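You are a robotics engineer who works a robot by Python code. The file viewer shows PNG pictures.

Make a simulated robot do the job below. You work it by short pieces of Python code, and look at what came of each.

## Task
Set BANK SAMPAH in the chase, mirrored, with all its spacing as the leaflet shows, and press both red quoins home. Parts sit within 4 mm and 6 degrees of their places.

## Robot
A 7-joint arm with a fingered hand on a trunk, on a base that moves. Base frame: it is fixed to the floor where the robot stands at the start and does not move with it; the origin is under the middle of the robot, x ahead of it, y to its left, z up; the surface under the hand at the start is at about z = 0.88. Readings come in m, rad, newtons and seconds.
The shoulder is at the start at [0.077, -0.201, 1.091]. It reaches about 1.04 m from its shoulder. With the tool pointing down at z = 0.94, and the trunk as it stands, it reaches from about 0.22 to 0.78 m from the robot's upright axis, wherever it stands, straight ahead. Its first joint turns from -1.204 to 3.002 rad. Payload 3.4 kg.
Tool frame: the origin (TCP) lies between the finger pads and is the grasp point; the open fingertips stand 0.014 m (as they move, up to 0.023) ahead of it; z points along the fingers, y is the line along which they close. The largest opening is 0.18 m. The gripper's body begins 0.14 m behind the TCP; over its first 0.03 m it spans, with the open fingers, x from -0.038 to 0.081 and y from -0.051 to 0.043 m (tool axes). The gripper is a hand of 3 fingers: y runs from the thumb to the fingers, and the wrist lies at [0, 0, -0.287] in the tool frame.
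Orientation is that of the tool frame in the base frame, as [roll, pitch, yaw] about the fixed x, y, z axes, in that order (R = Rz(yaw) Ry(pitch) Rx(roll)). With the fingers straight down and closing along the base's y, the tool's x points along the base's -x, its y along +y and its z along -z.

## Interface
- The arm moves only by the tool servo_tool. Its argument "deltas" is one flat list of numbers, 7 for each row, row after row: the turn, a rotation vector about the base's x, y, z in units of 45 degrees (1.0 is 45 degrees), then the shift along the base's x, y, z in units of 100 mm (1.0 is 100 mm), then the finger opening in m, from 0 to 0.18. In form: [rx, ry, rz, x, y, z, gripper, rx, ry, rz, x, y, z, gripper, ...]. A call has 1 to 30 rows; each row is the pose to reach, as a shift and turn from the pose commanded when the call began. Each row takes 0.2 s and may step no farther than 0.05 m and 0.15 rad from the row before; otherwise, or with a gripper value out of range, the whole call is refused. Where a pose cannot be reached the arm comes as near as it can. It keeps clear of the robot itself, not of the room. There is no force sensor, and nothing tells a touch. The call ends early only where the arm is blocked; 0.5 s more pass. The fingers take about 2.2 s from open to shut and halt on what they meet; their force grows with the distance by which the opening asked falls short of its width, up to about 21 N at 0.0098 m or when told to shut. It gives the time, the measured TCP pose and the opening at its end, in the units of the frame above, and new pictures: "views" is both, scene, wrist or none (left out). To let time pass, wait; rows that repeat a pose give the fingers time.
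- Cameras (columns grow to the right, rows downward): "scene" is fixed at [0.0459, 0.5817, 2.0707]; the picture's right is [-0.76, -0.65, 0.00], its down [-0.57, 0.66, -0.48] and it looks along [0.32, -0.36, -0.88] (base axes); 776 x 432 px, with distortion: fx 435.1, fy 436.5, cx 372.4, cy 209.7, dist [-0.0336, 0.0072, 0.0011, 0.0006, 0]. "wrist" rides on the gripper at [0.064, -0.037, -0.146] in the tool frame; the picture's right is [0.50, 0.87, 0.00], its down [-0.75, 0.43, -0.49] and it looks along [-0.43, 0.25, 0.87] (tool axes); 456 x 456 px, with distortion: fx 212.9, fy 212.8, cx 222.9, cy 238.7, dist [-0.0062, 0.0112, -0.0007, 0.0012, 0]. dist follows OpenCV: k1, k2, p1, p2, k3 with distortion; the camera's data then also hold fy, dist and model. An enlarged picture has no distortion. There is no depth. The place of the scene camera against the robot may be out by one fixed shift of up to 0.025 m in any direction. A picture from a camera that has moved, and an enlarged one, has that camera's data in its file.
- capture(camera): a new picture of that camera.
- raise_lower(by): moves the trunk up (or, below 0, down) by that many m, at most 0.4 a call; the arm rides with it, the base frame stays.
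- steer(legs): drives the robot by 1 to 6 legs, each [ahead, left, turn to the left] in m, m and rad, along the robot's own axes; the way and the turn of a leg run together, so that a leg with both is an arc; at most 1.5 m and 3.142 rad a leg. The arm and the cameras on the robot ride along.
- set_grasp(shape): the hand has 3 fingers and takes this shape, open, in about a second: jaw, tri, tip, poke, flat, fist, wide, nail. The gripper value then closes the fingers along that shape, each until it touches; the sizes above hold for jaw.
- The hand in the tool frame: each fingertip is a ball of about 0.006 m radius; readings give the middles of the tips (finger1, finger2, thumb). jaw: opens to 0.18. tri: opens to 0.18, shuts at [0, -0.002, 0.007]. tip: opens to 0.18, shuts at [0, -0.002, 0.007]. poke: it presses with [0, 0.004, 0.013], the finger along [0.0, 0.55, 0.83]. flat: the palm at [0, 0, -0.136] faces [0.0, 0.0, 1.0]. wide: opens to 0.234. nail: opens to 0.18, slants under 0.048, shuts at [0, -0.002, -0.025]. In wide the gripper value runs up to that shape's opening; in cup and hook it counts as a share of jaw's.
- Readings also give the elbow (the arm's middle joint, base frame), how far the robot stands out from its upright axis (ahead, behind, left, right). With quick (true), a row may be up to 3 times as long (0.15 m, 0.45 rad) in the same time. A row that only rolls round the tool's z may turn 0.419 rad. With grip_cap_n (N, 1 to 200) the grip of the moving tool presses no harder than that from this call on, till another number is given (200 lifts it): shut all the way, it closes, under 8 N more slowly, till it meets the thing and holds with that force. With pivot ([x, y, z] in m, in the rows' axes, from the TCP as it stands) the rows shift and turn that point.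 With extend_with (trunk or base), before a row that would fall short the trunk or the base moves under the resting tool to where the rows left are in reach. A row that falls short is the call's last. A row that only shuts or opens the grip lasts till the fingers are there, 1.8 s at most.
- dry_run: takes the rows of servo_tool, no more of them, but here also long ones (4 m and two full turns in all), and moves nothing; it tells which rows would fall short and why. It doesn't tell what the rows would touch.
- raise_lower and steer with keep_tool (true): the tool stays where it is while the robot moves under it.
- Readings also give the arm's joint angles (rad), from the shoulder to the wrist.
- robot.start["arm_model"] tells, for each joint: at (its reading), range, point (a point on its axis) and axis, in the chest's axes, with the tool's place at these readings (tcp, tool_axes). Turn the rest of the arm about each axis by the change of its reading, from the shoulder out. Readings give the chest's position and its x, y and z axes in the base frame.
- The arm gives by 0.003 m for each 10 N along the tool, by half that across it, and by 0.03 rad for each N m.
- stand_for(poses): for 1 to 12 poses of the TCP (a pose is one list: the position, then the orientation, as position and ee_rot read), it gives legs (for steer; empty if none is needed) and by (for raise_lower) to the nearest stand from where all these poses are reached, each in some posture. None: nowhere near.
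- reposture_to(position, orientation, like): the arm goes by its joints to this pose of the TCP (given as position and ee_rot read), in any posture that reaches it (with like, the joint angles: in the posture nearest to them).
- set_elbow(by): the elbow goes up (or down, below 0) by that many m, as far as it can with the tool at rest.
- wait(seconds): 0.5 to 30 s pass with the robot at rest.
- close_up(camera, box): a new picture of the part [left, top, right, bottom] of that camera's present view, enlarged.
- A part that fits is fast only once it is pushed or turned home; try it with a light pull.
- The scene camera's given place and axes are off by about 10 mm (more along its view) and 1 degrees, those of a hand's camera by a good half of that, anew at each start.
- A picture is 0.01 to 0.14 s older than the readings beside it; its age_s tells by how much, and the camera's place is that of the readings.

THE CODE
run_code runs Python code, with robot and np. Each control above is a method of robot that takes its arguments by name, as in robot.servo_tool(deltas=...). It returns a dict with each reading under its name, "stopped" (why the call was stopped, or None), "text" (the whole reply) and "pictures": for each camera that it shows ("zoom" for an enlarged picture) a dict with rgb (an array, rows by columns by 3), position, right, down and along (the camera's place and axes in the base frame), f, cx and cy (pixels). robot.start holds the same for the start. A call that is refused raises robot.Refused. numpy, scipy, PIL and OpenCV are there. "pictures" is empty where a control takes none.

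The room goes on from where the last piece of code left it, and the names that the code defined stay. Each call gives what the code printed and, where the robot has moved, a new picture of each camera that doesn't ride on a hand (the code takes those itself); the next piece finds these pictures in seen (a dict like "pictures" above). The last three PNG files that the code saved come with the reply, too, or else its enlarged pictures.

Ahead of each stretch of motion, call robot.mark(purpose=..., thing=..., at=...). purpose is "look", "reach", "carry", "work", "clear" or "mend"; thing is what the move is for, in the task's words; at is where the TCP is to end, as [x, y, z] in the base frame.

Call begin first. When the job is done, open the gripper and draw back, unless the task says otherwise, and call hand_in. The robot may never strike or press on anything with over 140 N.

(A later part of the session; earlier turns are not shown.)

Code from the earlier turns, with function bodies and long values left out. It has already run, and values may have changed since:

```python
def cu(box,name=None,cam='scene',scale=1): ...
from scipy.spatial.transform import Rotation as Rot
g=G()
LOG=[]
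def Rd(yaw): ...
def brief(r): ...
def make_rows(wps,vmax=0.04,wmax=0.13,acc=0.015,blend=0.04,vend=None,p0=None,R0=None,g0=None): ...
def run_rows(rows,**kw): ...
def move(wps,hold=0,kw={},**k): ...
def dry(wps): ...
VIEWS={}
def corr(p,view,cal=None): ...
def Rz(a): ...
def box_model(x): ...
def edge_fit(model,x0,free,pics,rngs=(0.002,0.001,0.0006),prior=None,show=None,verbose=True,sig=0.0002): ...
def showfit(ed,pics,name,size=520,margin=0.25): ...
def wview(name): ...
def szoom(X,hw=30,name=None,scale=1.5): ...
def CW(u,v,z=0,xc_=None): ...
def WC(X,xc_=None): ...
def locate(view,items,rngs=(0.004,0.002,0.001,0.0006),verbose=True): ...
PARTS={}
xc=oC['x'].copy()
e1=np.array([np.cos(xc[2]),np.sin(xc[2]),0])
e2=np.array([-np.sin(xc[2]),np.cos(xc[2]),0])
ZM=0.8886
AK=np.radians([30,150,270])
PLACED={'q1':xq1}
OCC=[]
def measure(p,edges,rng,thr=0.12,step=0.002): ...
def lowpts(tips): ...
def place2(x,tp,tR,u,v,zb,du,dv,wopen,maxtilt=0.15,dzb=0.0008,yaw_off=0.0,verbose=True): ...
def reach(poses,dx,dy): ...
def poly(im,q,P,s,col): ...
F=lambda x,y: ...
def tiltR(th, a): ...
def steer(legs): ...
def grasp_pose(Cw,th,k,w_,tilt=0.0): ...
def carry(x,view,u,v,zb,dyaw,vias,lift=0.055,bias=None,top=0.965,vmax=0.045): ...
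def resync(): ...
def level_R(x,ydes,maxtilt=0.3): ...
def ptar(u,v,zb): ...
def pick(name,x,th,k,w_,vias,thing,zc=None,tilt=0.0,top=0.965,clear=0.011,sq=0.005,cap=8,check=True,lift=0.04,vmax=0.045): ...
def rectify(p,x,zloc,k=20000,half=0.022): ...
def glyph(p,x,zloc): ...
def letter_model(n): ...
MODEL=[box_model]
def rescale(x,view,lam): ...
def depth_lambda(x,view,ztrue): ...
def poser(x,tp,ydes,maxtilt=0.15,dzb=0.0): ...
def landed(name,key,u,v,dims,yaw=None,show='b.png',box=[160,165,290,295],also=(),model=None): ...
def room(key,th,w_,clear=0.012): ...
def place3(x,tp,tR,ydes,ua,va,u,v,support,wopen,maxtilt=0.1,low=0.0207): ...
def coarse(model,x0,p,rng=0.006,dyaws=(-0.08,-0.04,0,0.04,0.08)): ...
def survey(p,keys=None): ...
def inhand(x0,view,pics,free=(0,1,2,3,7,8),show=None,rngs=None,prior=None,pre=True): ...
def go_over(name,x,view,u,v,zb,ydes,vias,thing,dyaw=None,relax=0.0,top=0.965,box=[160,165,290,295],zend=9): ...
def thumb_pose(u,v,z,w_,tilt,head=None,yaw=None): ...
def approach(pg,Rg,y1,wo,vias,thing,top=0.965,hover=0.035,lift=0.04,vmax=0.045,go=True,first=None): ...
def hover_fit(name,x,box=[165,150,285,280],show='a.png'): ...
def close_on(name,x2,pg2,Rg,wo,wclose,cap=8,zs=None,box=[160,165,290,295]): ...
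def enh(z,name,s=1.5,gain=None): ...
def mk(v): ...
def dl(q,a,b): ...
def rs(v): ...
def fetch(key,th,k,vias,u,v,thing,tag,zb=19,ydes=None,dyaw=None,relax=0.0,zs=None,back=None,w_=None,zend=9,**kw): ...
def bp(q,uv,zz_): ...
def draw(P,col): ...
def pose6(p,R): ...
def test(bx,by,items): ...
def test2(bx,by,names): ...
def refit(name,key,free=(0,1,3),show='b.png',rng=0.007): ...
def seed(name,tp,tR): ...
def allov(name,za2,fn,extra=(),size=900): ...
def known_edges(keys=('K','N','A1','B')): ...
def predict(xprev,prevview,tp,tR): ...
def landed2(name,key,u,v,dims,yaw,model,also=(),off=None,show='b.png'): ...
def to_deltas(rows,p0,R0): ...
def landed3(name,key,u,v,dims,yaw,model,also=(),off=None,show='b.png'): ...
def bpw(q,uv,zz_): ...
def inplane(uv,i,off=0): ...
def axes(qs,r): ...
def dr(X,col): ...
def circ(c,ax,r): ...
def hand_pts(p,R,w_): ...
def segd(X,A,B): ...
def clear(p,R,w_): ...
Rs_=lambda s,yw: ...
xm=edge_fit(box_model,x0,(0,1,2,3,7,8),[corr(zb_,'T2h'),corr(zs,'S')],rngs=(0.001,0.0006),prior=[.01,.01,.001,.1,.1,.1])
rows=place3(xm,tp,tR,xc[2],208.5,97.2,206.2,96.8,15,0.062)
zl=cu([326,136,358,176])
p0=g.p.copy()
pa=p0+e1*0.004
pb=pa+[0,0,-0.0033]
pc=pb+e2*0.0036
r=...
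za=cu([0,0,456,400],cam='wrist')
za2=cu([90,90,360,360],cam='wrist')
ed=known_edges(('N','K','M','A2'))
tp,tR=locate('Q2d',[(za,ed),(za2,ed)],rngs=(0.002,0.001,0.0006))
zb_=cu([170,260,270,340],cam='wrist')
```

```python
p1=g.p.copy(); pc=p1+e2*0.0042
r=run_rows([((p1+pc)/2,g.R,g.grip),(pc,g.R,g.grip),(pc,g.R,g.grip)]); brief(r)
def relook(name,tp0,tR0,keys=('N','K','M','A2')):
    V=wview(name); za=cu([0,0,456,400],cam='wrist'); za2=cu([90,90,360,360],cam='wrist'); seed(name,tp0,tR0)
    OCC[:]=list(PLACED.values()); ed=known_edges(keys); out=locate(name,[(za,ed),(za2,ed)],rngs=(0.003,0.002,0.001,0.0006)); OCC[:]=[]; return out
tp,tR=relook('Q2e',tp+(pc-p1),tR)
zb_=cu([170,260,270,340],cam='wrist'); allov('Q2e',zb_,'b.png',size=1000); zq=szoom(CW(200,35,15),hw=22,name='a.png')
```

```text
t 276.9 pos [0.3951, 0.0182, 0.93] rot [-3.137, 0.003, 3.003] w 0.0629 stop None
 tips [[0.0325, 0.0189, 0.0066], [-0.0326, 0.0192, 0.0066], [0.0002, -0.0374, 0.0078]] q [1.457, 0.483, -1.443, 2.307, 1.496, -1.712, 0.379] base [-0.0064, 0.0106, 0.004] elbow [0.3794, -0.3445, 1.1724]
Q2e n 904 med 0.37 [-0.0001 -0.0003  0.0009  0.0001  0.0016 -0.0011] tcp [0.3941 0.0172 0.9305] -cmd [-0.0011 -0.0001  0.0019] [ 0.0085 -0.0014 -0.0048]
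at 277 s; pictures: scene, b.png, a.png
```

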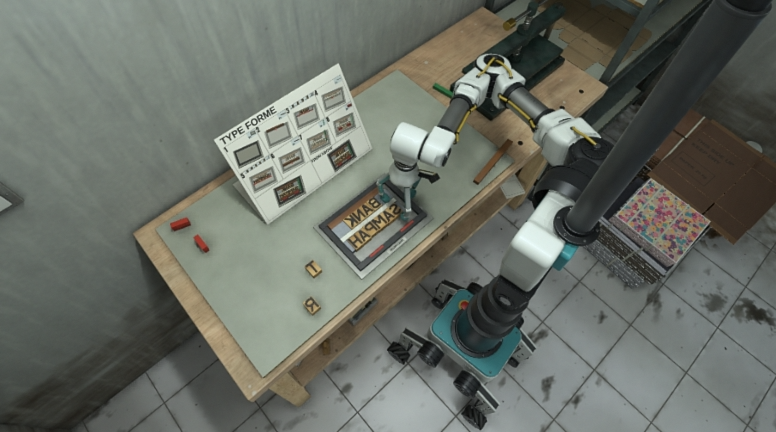

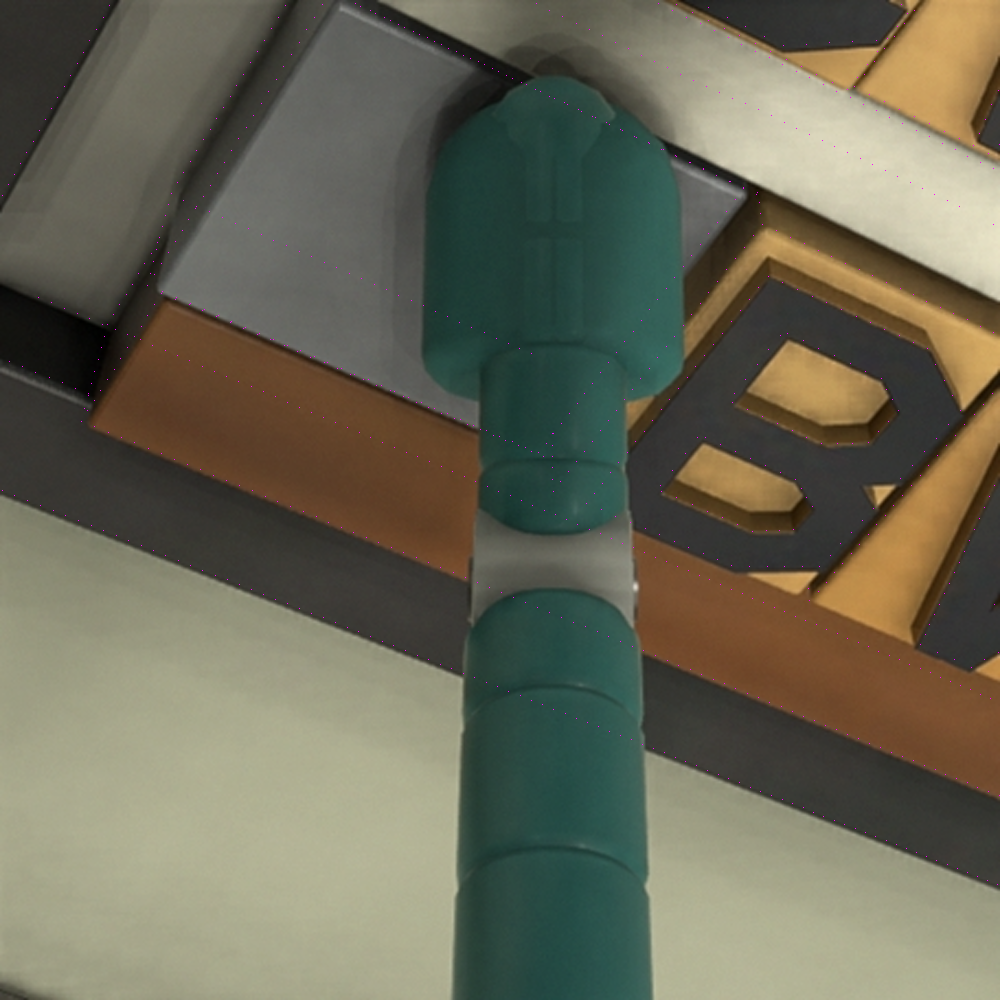

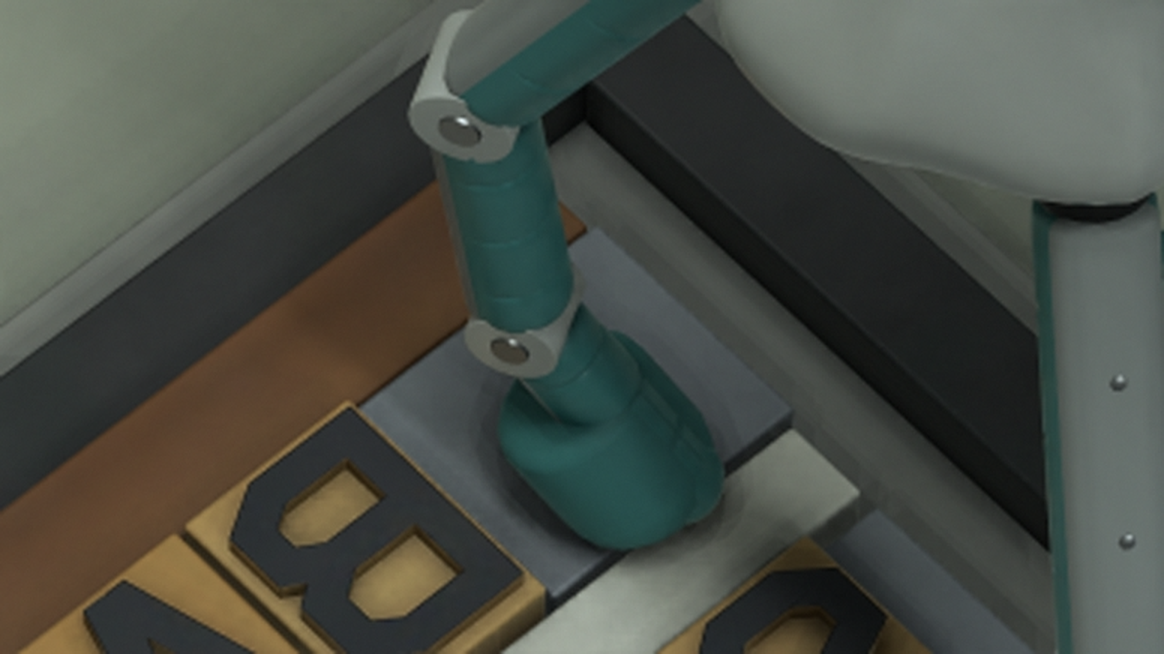

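```python
lp=WC(tp+tR@lowpts(g.last['fingertips'])[1]); print(lp)
def at(u,v,zc): return g0+(-e2*(u-lp[0])-e1*(v-lp[1]))/1000+[0,0,zc-g0[2]]
g0=g.p.copy()
wps=[(at(lp[0]+2,lp[1],0.934),None,None,0.008),(at(222,47,0.934),None,None,0.02),(at(226,46,0.930),None,None,0.006),(at(225.5,46,0.9258),None,None,0.004)]
robot.mark(purpose='work',thing='right quad of row 1',at=list(map(float,at(218,46,0.9258))))
rows=make_rows(wps,blend=0.004)+[(at(u_,46,0.9258),g.R,g.grip) for u_ in (223,220.5,218.5,218.5)]
r=run_rows(rows); brief(r)
tp,tR=relook('Q2f',g.p+[-0.001,-0.0004,0.0008],tR); print(np.round([WC(tp+tR@l) for l in lowpts(g.last['fingertips'])],1))
zb_=cu([170,250,290,340],cam='wrist'); allov('Q2f',zb_,'b.png',size=1000); zq=szoom(CW(200,35,15),hw=22,name='a.png')
```

```text
[183.2168  49.0305  16.1355]
t 279.1 pos [0.3922, -0.0174, 0.9279] rot [-3.136, 0.001, 3.001] w 0.0618 stop None
 tips [[0.0318, 0.0175, 0.008], [-0.0332, 0.0185, 0.0073], [0.0002, -0.0374, 0.0078]] q [1.442, 0.585, -1.436, 2.363, 1.494, -1.709, 0.335] base [-0.0064, 0.0106, 0.004] elbow [0.3601, -0.3765, 1.1722]
Q2f n 748 med 0.35 [-0.0009  0.0008 -0.0001  0.0028  0.0045 -0.    ] tcp [ 0.3919 -0.0189  0.9264] -cmd [-0.0015 -0.0008  0.0006] [ 0.0098  0.0032 -0.002 ]
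[[220.7 136.   10.6]
 [219.8  45.9  11.1]
 [297.4  91.9  10.9]]
at 279 s; pictures: scene, b.png, a.png
```

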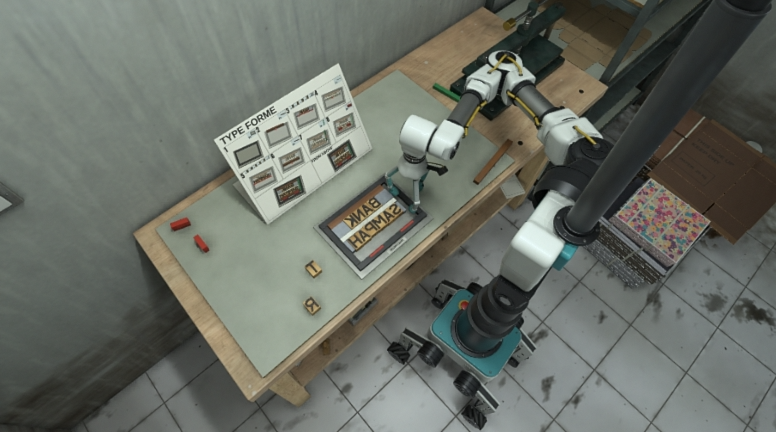

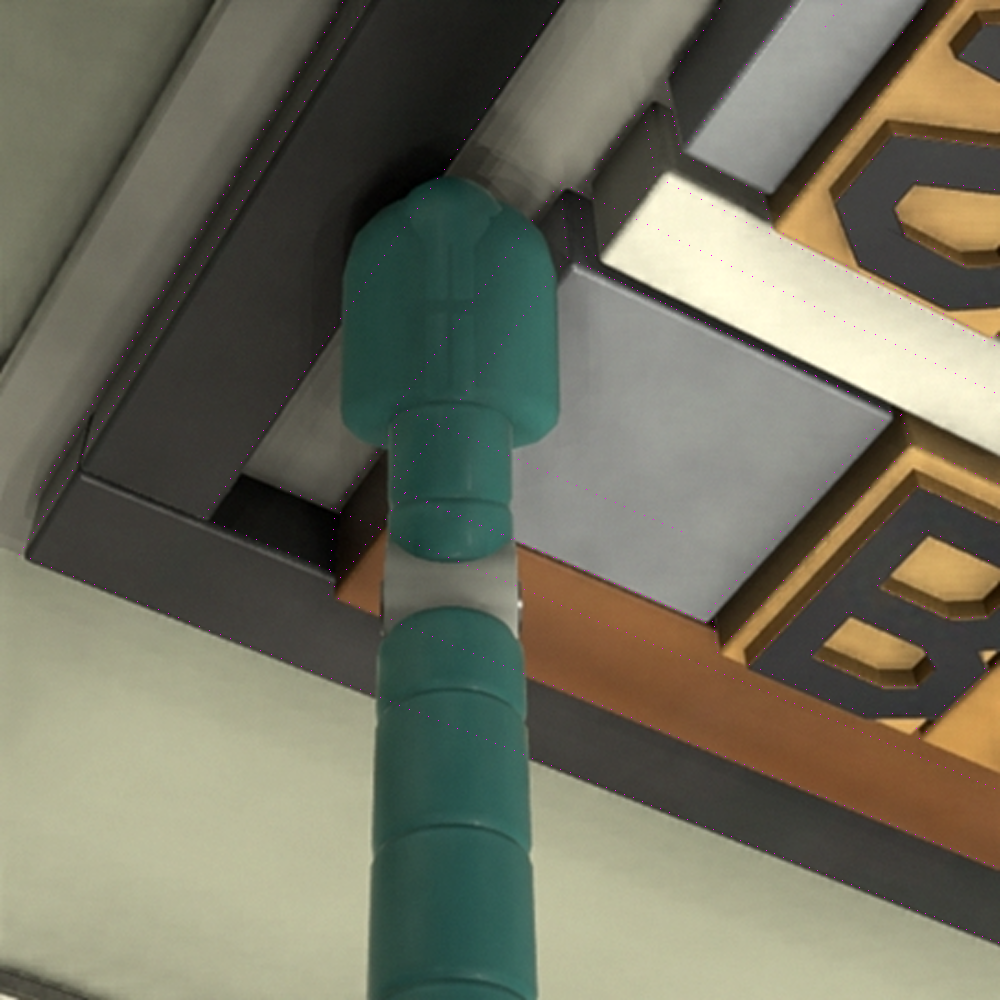

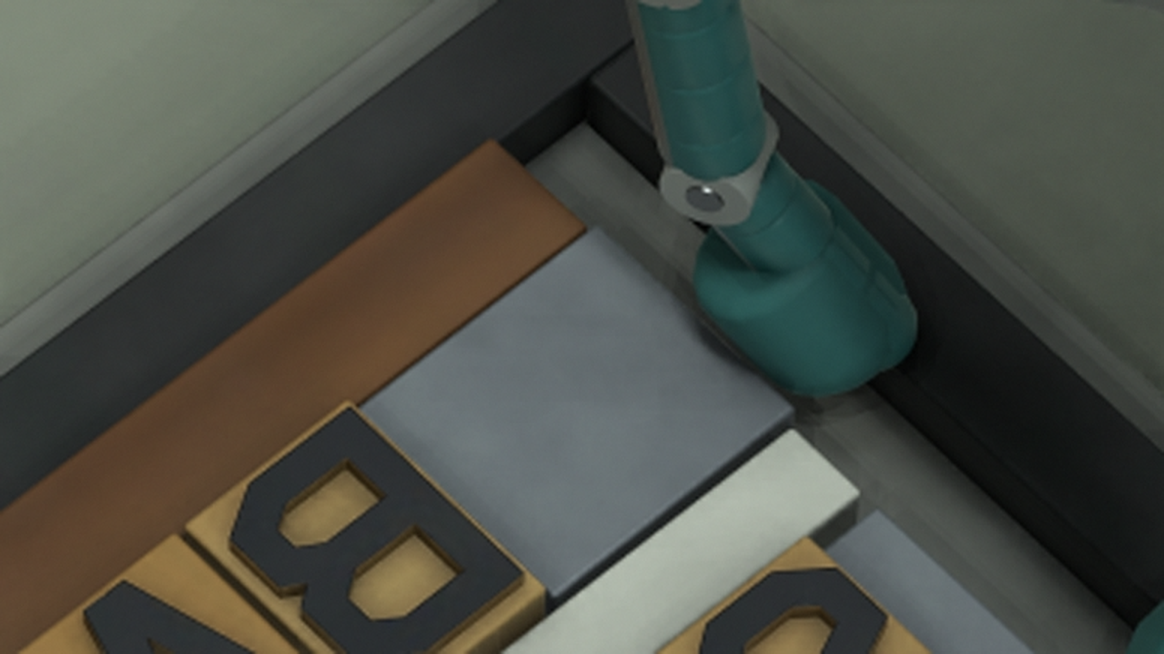

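```python
r=run_rows([(at(u_,46,0.9258),g.R,g.grip) for u_ in (216.3,214.5,214.5)]); brief(r)
tp,tR=relook('Q2g',g.p+[-0.0015,-0.0008,0.0006],tR); print(np.round([WC(tp+tR@l) for l in lowpts(g.last['fingertips'])],1))
zb_=cu([170,250,290,340],cam='wrist'); allov('Q2g',zb_,'b.png',size=1000); zq=szoom(CW(200,35,15),hw=22,name='a.png')
```

```text
t 279.9 pos [0.3931, -0.0126, 0.9273] rot [-3.136, 0.001, 3.001] w 0.0626 stop None
 tips [[0.0318, 0.0175, 0.008], [-0.0328, 0.0184, 0.0071], [0.0002, -0.0374, 0.0078]] q [1.442, 0.574, -1.436, 2.356, 1.492, -1.71, 0.337] base [-0.0064, 0.0106, 0.004] elbow [0.3625, -0.3714, 1.1731]
Q2g n 801 med 0.34 [-0.0019 -0.0003  0.0002  0.002   0.0038 -0.0008] tcp [ 0.3926 -0.0152  0.9261] -cmd [-0.0014 -0.0011  0.0003] [ 0.0087  0.0042 -0.0027]
[[217.  135.8  10.2]
 [216.2  46.1  10.9]
 [293.7  91.8  10.6]]
at 280 s; pictures: scene, b.png, a.png
```

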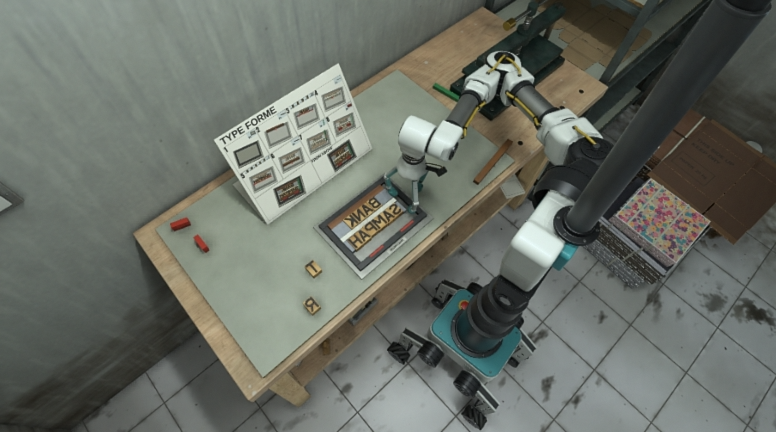

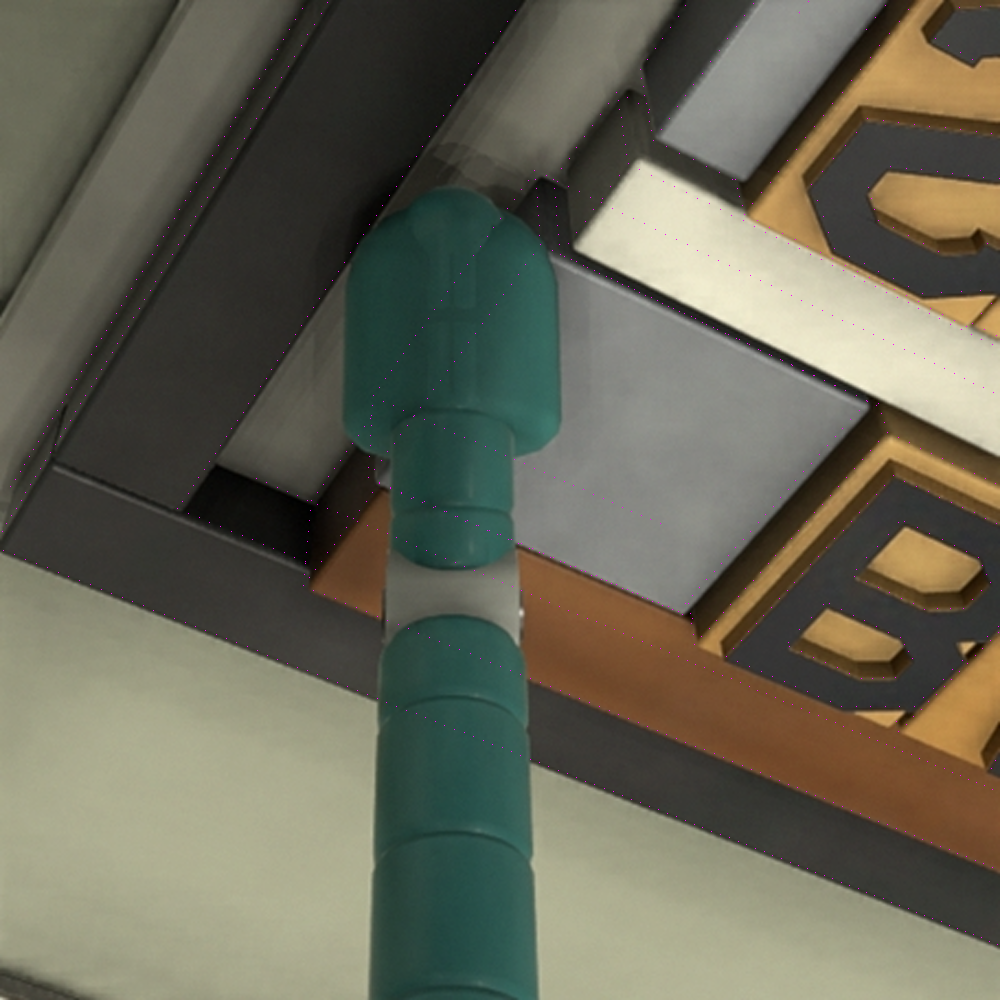

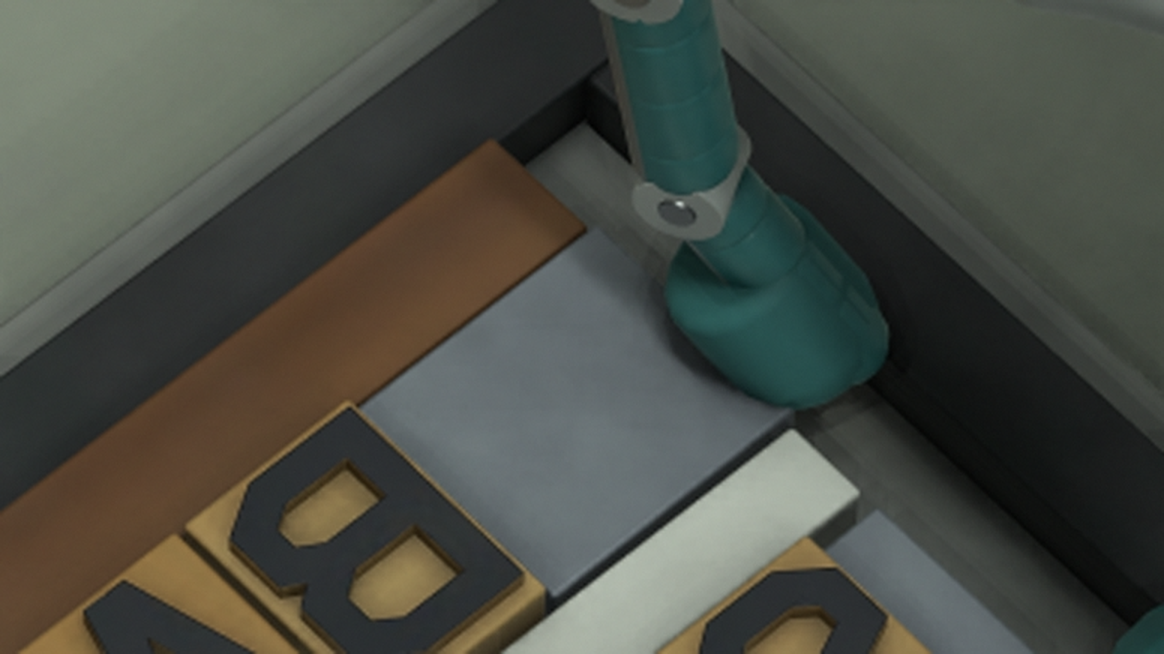

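```python
r=run_rows([(at(u_,46,0.9258),g.R,g.grip) for u_ in (212.3,210.5,210.5)]); brief(r)
tp,tR=relook('Q2h',g.p+[-0.0015,-0.0011,0.0004],tR); print(np.round([WC(tp+tR@l) for l in lowpts(g.last['fingertips'])],1))
zb_=cu([170,250,290,340],cam='wrist'); allov('Q2h',zb_,'b.png',size=1000); zq=szoom(CW(200,35,15),hw=22,name='a.png')
```

```text
t 280.8 pos [0.3943, -0.0086, 0.9268] rot [-3.136, 0.001, 3.003] w 0.0626 stop None
 tips [[0.0318, 0.0175, 0.008], [-0.0328, 0.0184, 0.0071], [0.0002, -0.0374, 0.0078]] q [1.443, 0.56, -1.436, 2.349, 1.494, -1.712, 0.342] base [-0.0063, 0.0106, 0.004] elbow [0.3641, -0.3684, 1.1731]
Q2h n 840 med 0.35 [-0.0014 -0.0008  0.0012  0.0001  0.0054  0.0004] tcp [ 0.3936 -0.0108  0.9272] -cmd [-0.0009 -0.0007  0.0014] [ 0.0097  0.0035 -0.0023]
[[212.5 135.4  11.4]
 [211.8  45.7  12.1]
 [289.2  91.4  11.7]]
at 281 s; pictures: scene, b.png, a.png
```

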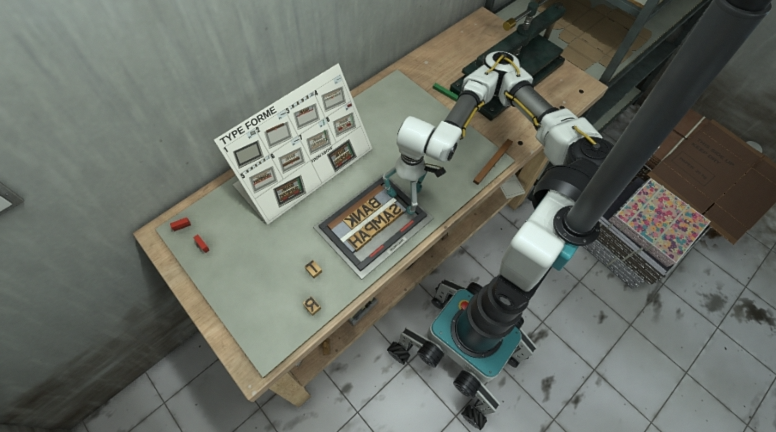

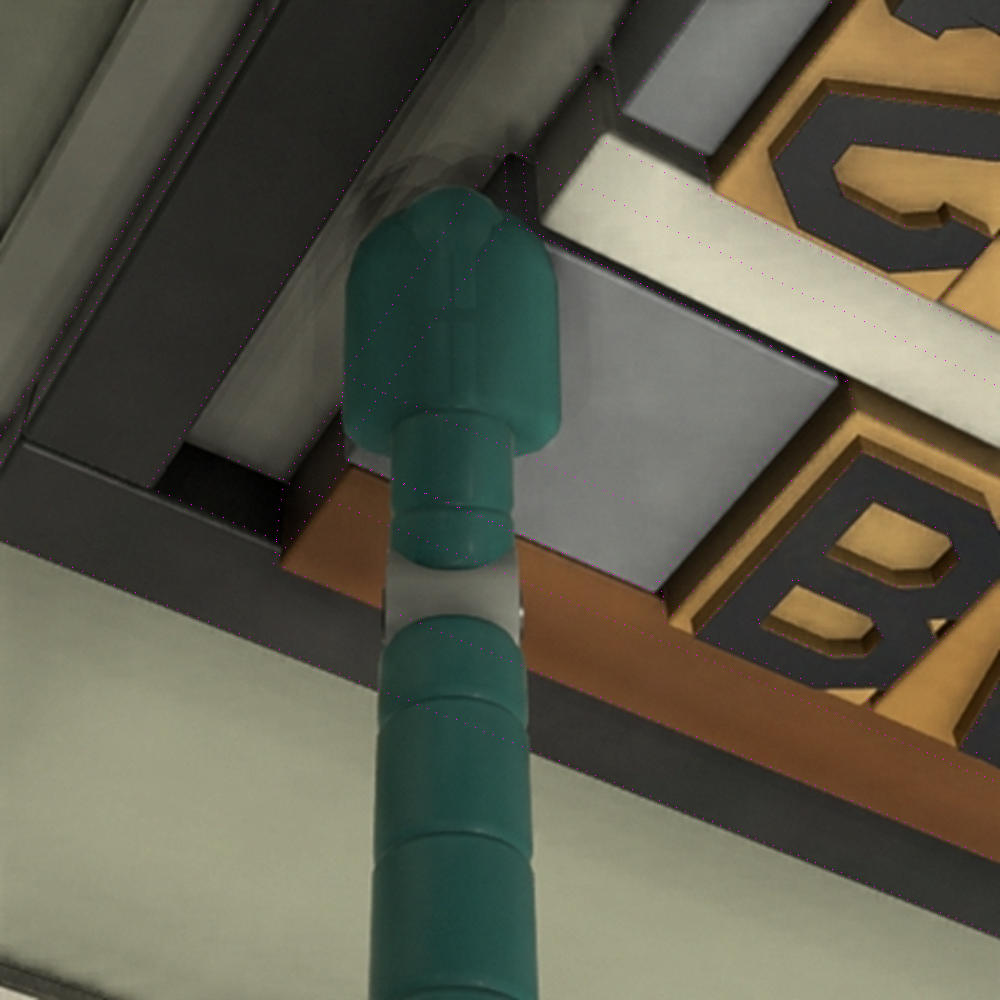

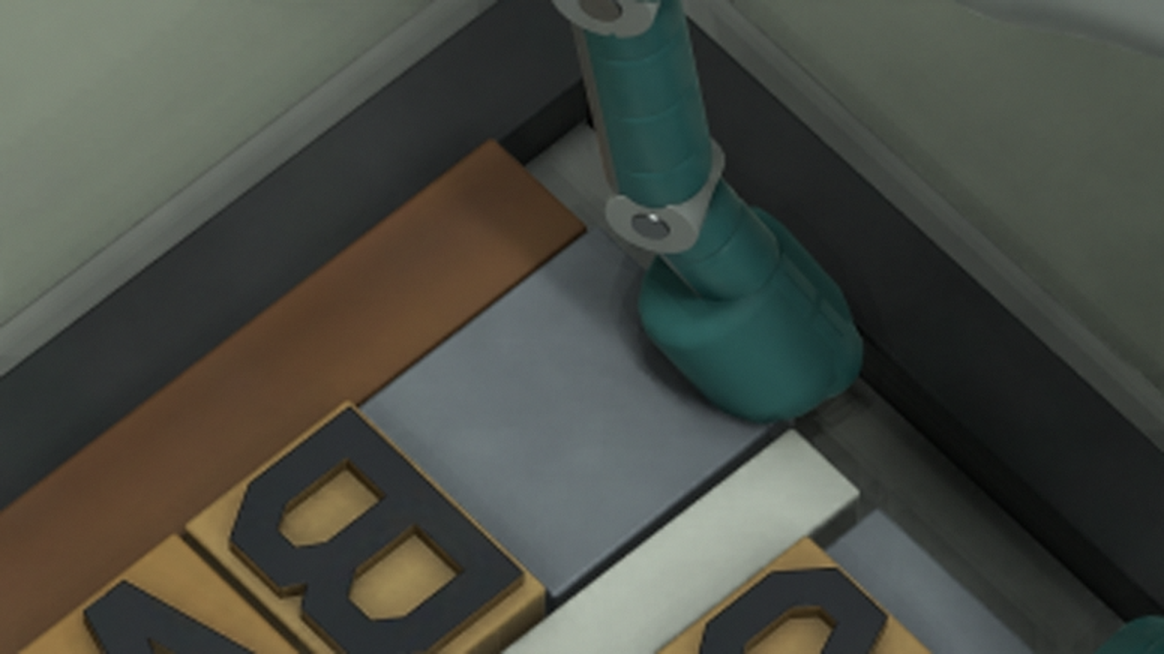

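```python
r=run_rows([(at(u_,45,0.9256),g.R,g.grip) for u_ in (208.3,206.5,206.5)]); brief(r)
tp,tR=relook('Q2i',g.p+[-0.0012,-0.0009,0.0008],tR); print(np.round([WC(tp+tR@l) for l in lowpts(g.last['fingertips'])],1))
zb_=cu([170,250,290,340],cam='wrist'); allov('Q2i',zb_,'b.png',size=1000); zq=szoom(CW(200,35,15),hw=22,name='a.png')
```

```text
t 281.7 pos [0.3948, -0.0064, 0.9261] rot [-3.136, 0.001, 3.001] w 0.0623 stop None
 tips [[0.0318, 0.0175, 0.008], [-0.0323, 0.0175, 0.007], [0.0002, -0.0374, 0.0078]] q [1.443, 0.55, -1.438, 2.34, 1.491, -1.71, 0.346] base [-0.0064, 0.0106, 0.004] elbow [0.3699, -0.3664, 1.1723]
Q2i n 875 med 0.33 [ 0.0001  0.0008  0.0003 -0.0004  0.0022 -0.0004] tcp [ 0.3943 -0.0069  0.9263] -cmd [-0.0017 -0.0006  0.0007] [ 0.009   0.0029 -0.003 ]
[[208.6 135.2  10.4]
 [208.8  46.   11.3]
 [285.3  91.2  10.8]]
at 282 s; pictures: scene, b.png, a.png
```

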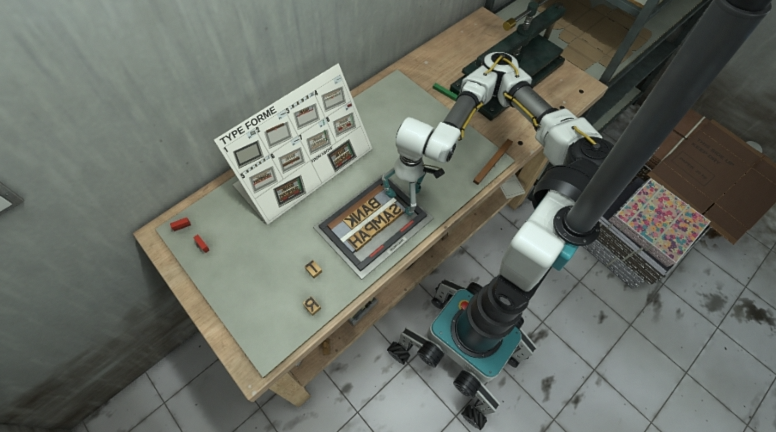

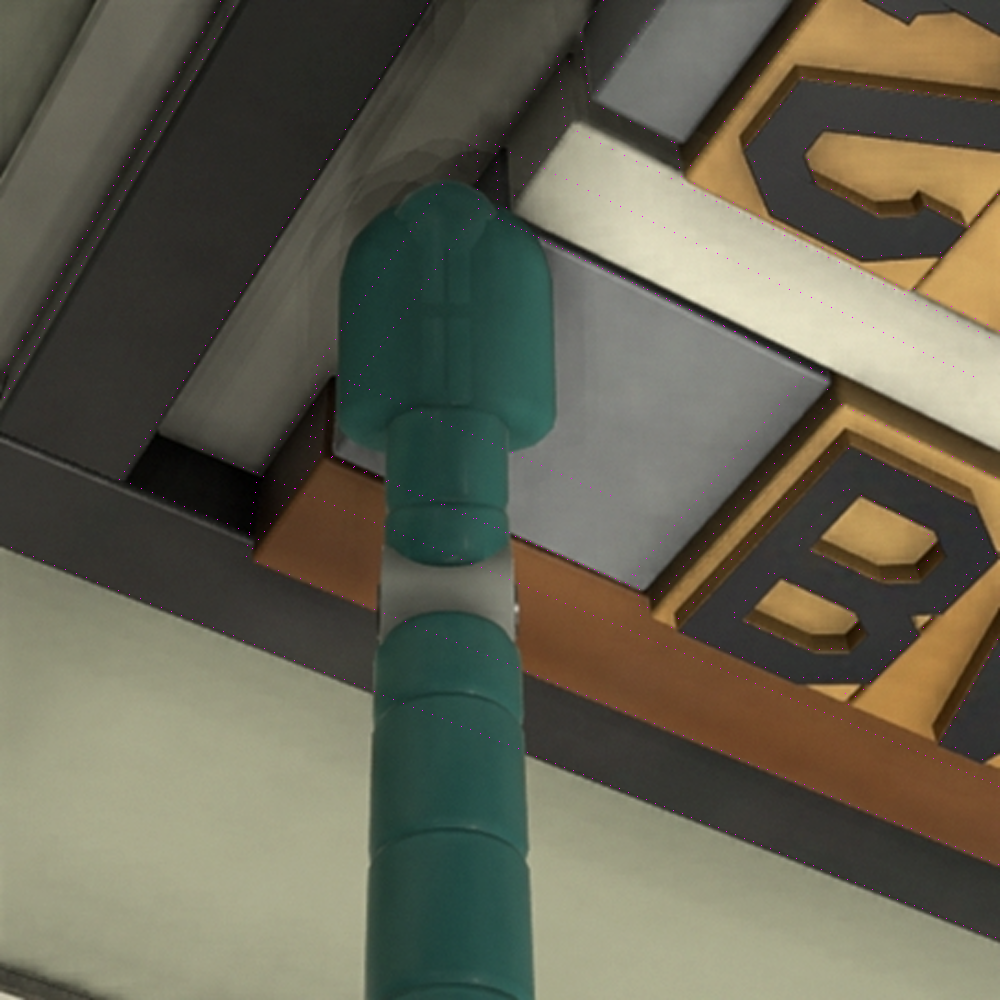

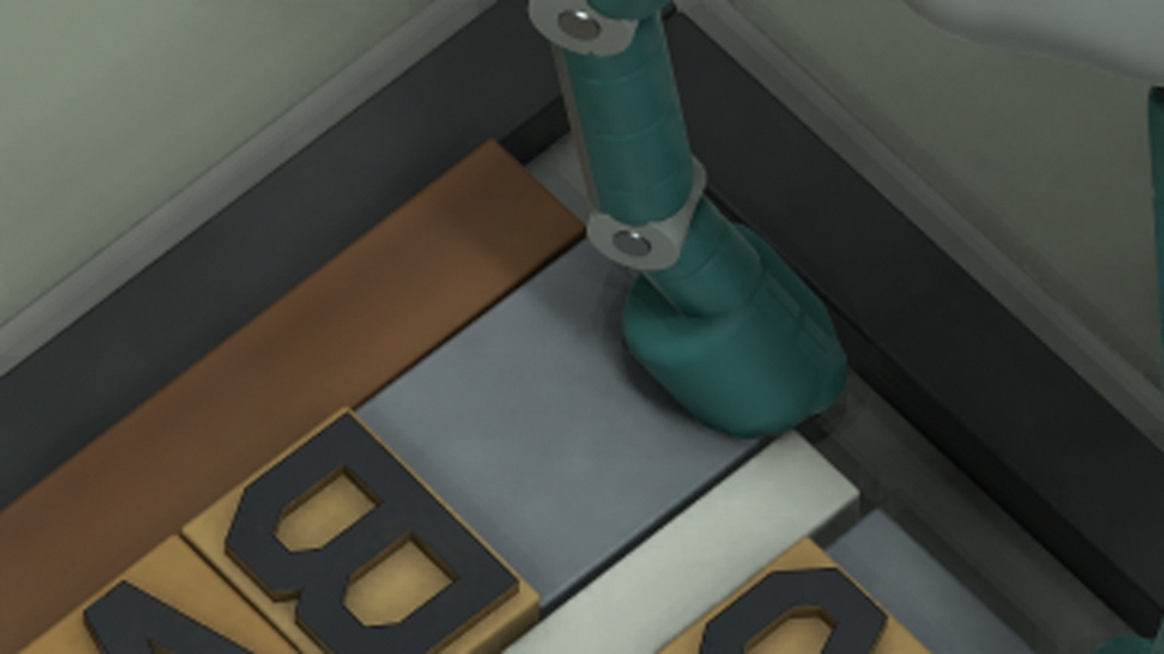

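```python
x=PARTS['bar2']; g.p=g.p+np.array([-0.0012,-0.0006,0.0005])
pu=np.array([0.405,-0.17,0.968])
wps=[(g.p+[0,0,0.012]-e2*0.004,None,None,0.012),(g.p+[0,0,0.036]-e2*0.01,None,None,0.025),(pu,Rd(2.8),0.05)]
print(dry(wps).split('\n')[0])
robot.mark(purpose='reach',thing='lower brown bar',at=[float(x[0]),float(x[1]),0.909])
r=move(wps,vmax=0.045,wmax=0.14); g.yaw=2.8; brief(r)
b=np.array(g.last['robot x, y, heading']); d=Rz(-b[2])[:2,:2]@(np.array([-0.048,0.148])-b[:2]); print(d)
r=robot.steer(legs=[[float(d[0]),float(d[1]),0.0]],keep_tool=True); g.last=r; LOG.append(r['text']); brief(r); print(g.p,resync()[0])
zs=cu([318,172,408,242],'a.png',scale=1.6); PLACED['q2']=np.r_[CW(188.3,40.4,0),PLACED['q2'][3:]]; survey(corr(zs,'S'),keys=['A1','B','q2','bar1','reg','t2','S'])
zb2=cu([455,125,535,195],'b.png',scale=1.6); zg=cu([415,55,505,125],'c.png',scale=1.6)
```

```text
every row is in reach
t 283.8 pos [0.4057, -0.1703, 0.9666] rot [3.14, 0.0, 2.801] w 0.0503 stop None
 tips [[0.0261, 0.0157, 0.0069], [-0.0265, 0.0165, 0.0086], [0.0001, -0.0321, 0.0067]] q [1.47, 1.005, -1.311, 2.447, 1.623, -1.721, 0.204] base [-0.0064, 0.0107, 0.004] elbow [0.2575, -0.4989, 1.2003]
[-0.0411  0.1375]
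t 287.3 pos [0.4041, -0.1689, 0.9679] rot [3.139, 0.002, 2.802] w 0.0503 stop None
 tips [[0.0261, 0.0157, 0.0069], [-0.0265, 0.0165, 0.0086], [0.0001, -0.0321, 0.0067]] q [1.422, 1.257, -1.262, 2.274, 1.6, -1.705, -0.22] base [-0.0485, 0.1456, 0.004] elbow [0.1331, -0.4104, 1.2089]
[ 0.405 -0.17   0.968] [ 0.4055 -0.17    0.9671]
A1 [119.5  40.5] 0.000 | B [150.4  40.7] -0.012 | q2 [187.5  41. ] -0.014 | bar1 [106.4  10.5] 0.001 | reg [105.2  68.3] -0.006 | t2 [203.9  98.7] 0.010 | S [182.9  97.2] -0.003 |
at 287 s; pictures: scene, a.png, b.png, c.png
```

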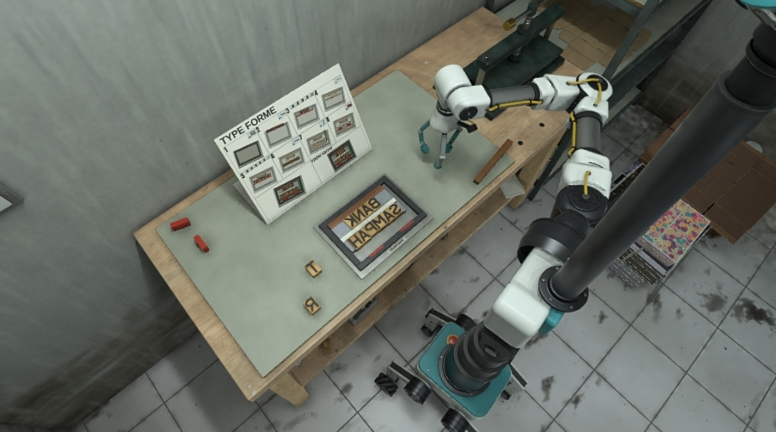

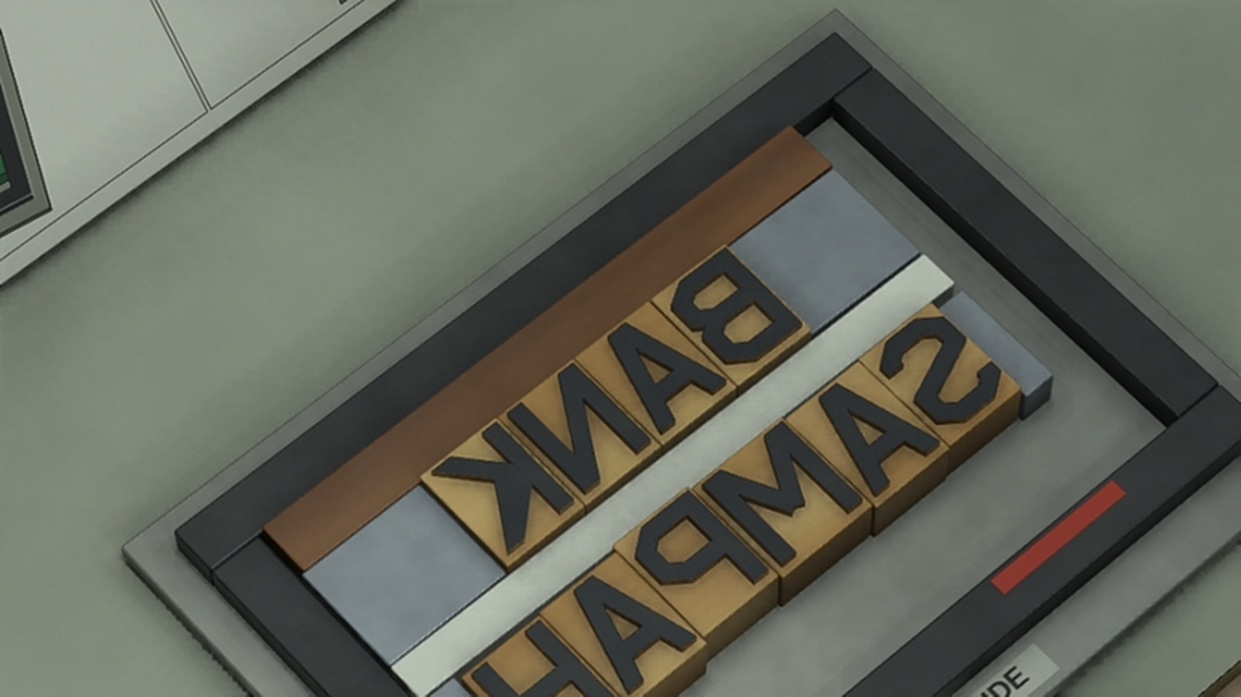

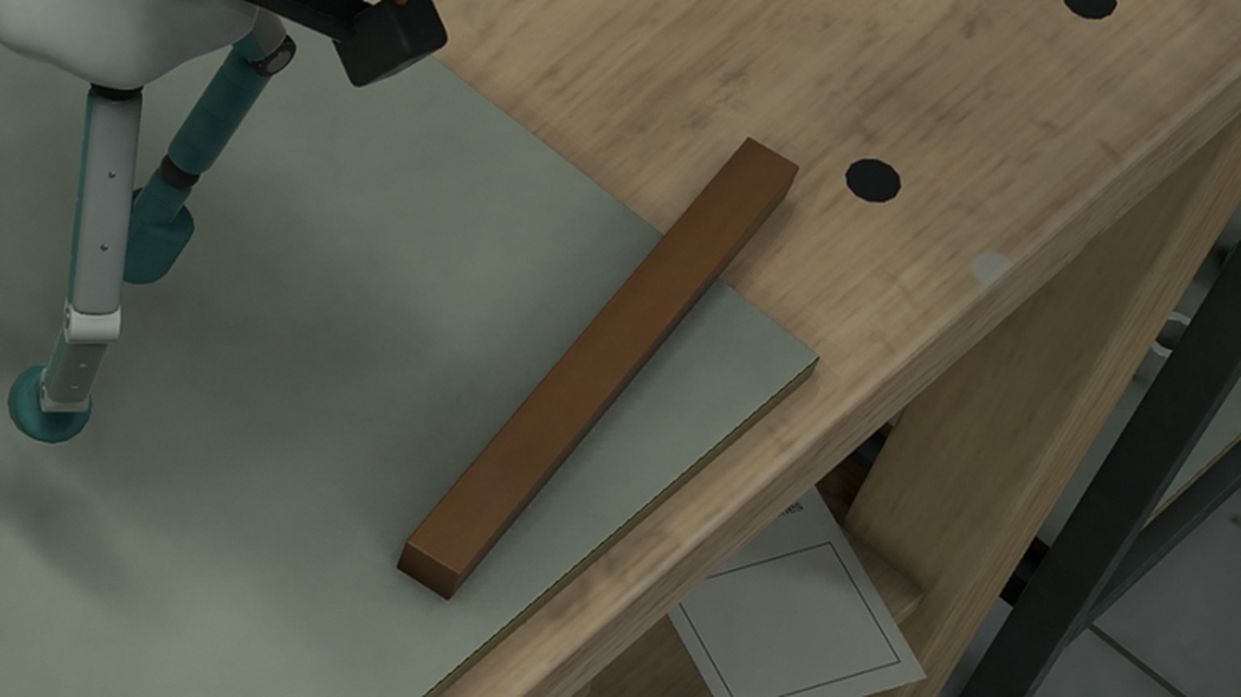

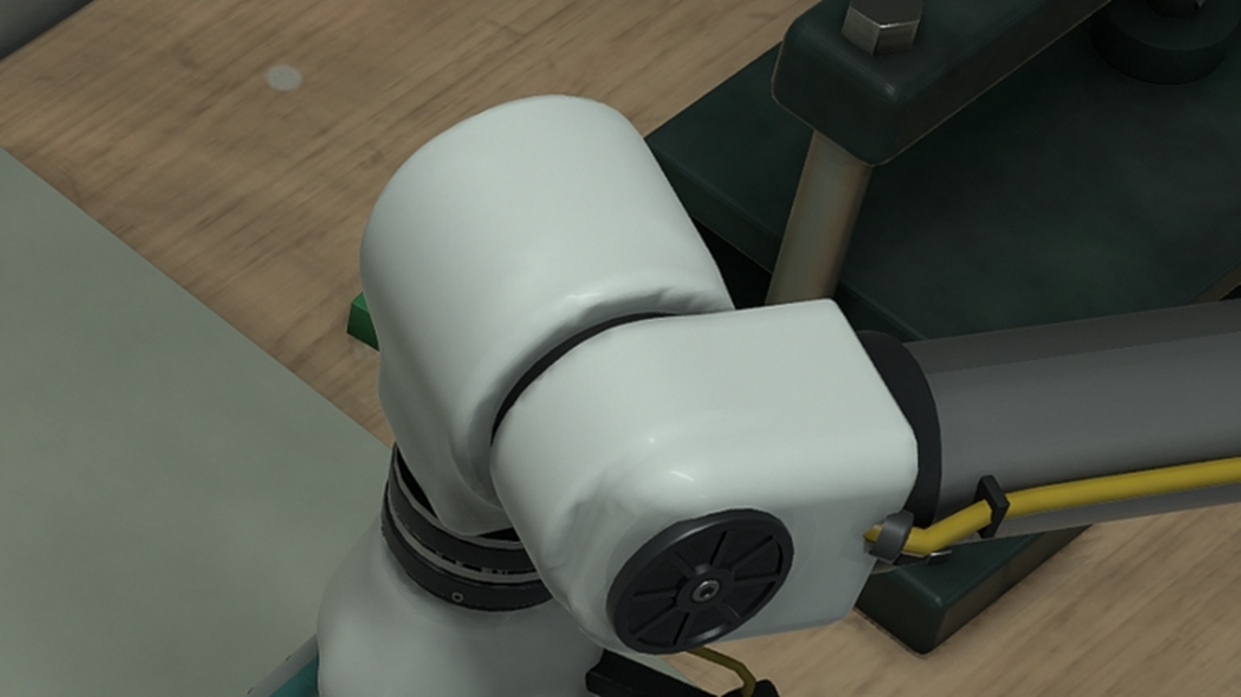

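```python
MODEL[0]=box_model; OCC[:]=[]
x=edge_fit(box_model,PARTS['bar2'],[0,1,3],[corr(zb2,'S')]); showfit(box_model(x),[corr(zb2,'S')],'b.png',size=600,margin=0.05)
def bar_pose(C,th,k,w_,ztcp):
    r_=(w_+0.0085)/1.5; return np.r_[np.array(C[:2])-0.25*r_*np.array([np.cos(th),np.sin(th)]),ztcp],Rd(th+AK[k]),2*(r_-0.006)
th=x[3]+np.pi/2; pg,Rg,wc=bar_pose(x,th,1,0.02,ZM+0.0203); wo=0.058; print(th,pg,wc)
g.p=np.array([0.4052,-0.1698,0.9675])
ok=approach(pg,Rg,th+AK[1],wo,[],'lower brown bar',top=0.96,hover=0.028,lift=0.0,first=g.p*0.9+np.r_[pg[:2],0.966]*0.1)
if ok:
    x2,tp,tR=hover_fit('B2v',x,box=[90,120,360,330]); d=(x2[:2]-x[:2])-(tp-g.p)[:2]; print('offset',d,x2[3]-x[3],Rot.from_matrix(tR@Rg.T).as_rotvec())
    showfit(box_model(x2),[corr(cu([60,100,400,340],cam='wrist'),'B2v')],'a.png',size=900,margin=0.05)
    zg=cu([415,55,505,125],'c.png',scale=1.6)
```

```text
n [140] med|r| mm 0.06 x [ 0.2703 -0.3124  0.8885 -1.5548  0.21    0.02    0.015 ]
0.015972645714338096 [ 0.2655 -0.3125  0.9089] 0.026
t 289.5 pos [0.2643, -0.3124, 0.9375] rot [3.137, 0.001, 2.635] w 0.057 stop None
 tips [[0.0301, 0.0179, 0.0067], [-0.03, 0.0171, 0.0082], [0.0001, -0.0348, 0.0067]] q [1.309, 1.843, -1.302, 2.452, 1.597, -1.489, -0.445] base [-0.0486, 0.1456, 0.004] elbow [-0.079, -0.4305, 1.2551]
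n [51] med|r| mm 0.05 x [ 0.2702 -0.3119  0.8885 -1.5574  0.21    0.02    0.015   0.      0.    ]
fit-known [-0.0001  0.0005  0.     -0.0026] tp-cmd [-0.0017 -0.0015 -0.0003]
offset [0.0017 0.002 ] -0.002569433188961634 [ 0.0035 -0.0014  0.001 ]
at 290 s; pictures: scene, b.png, a.png, c.png
```

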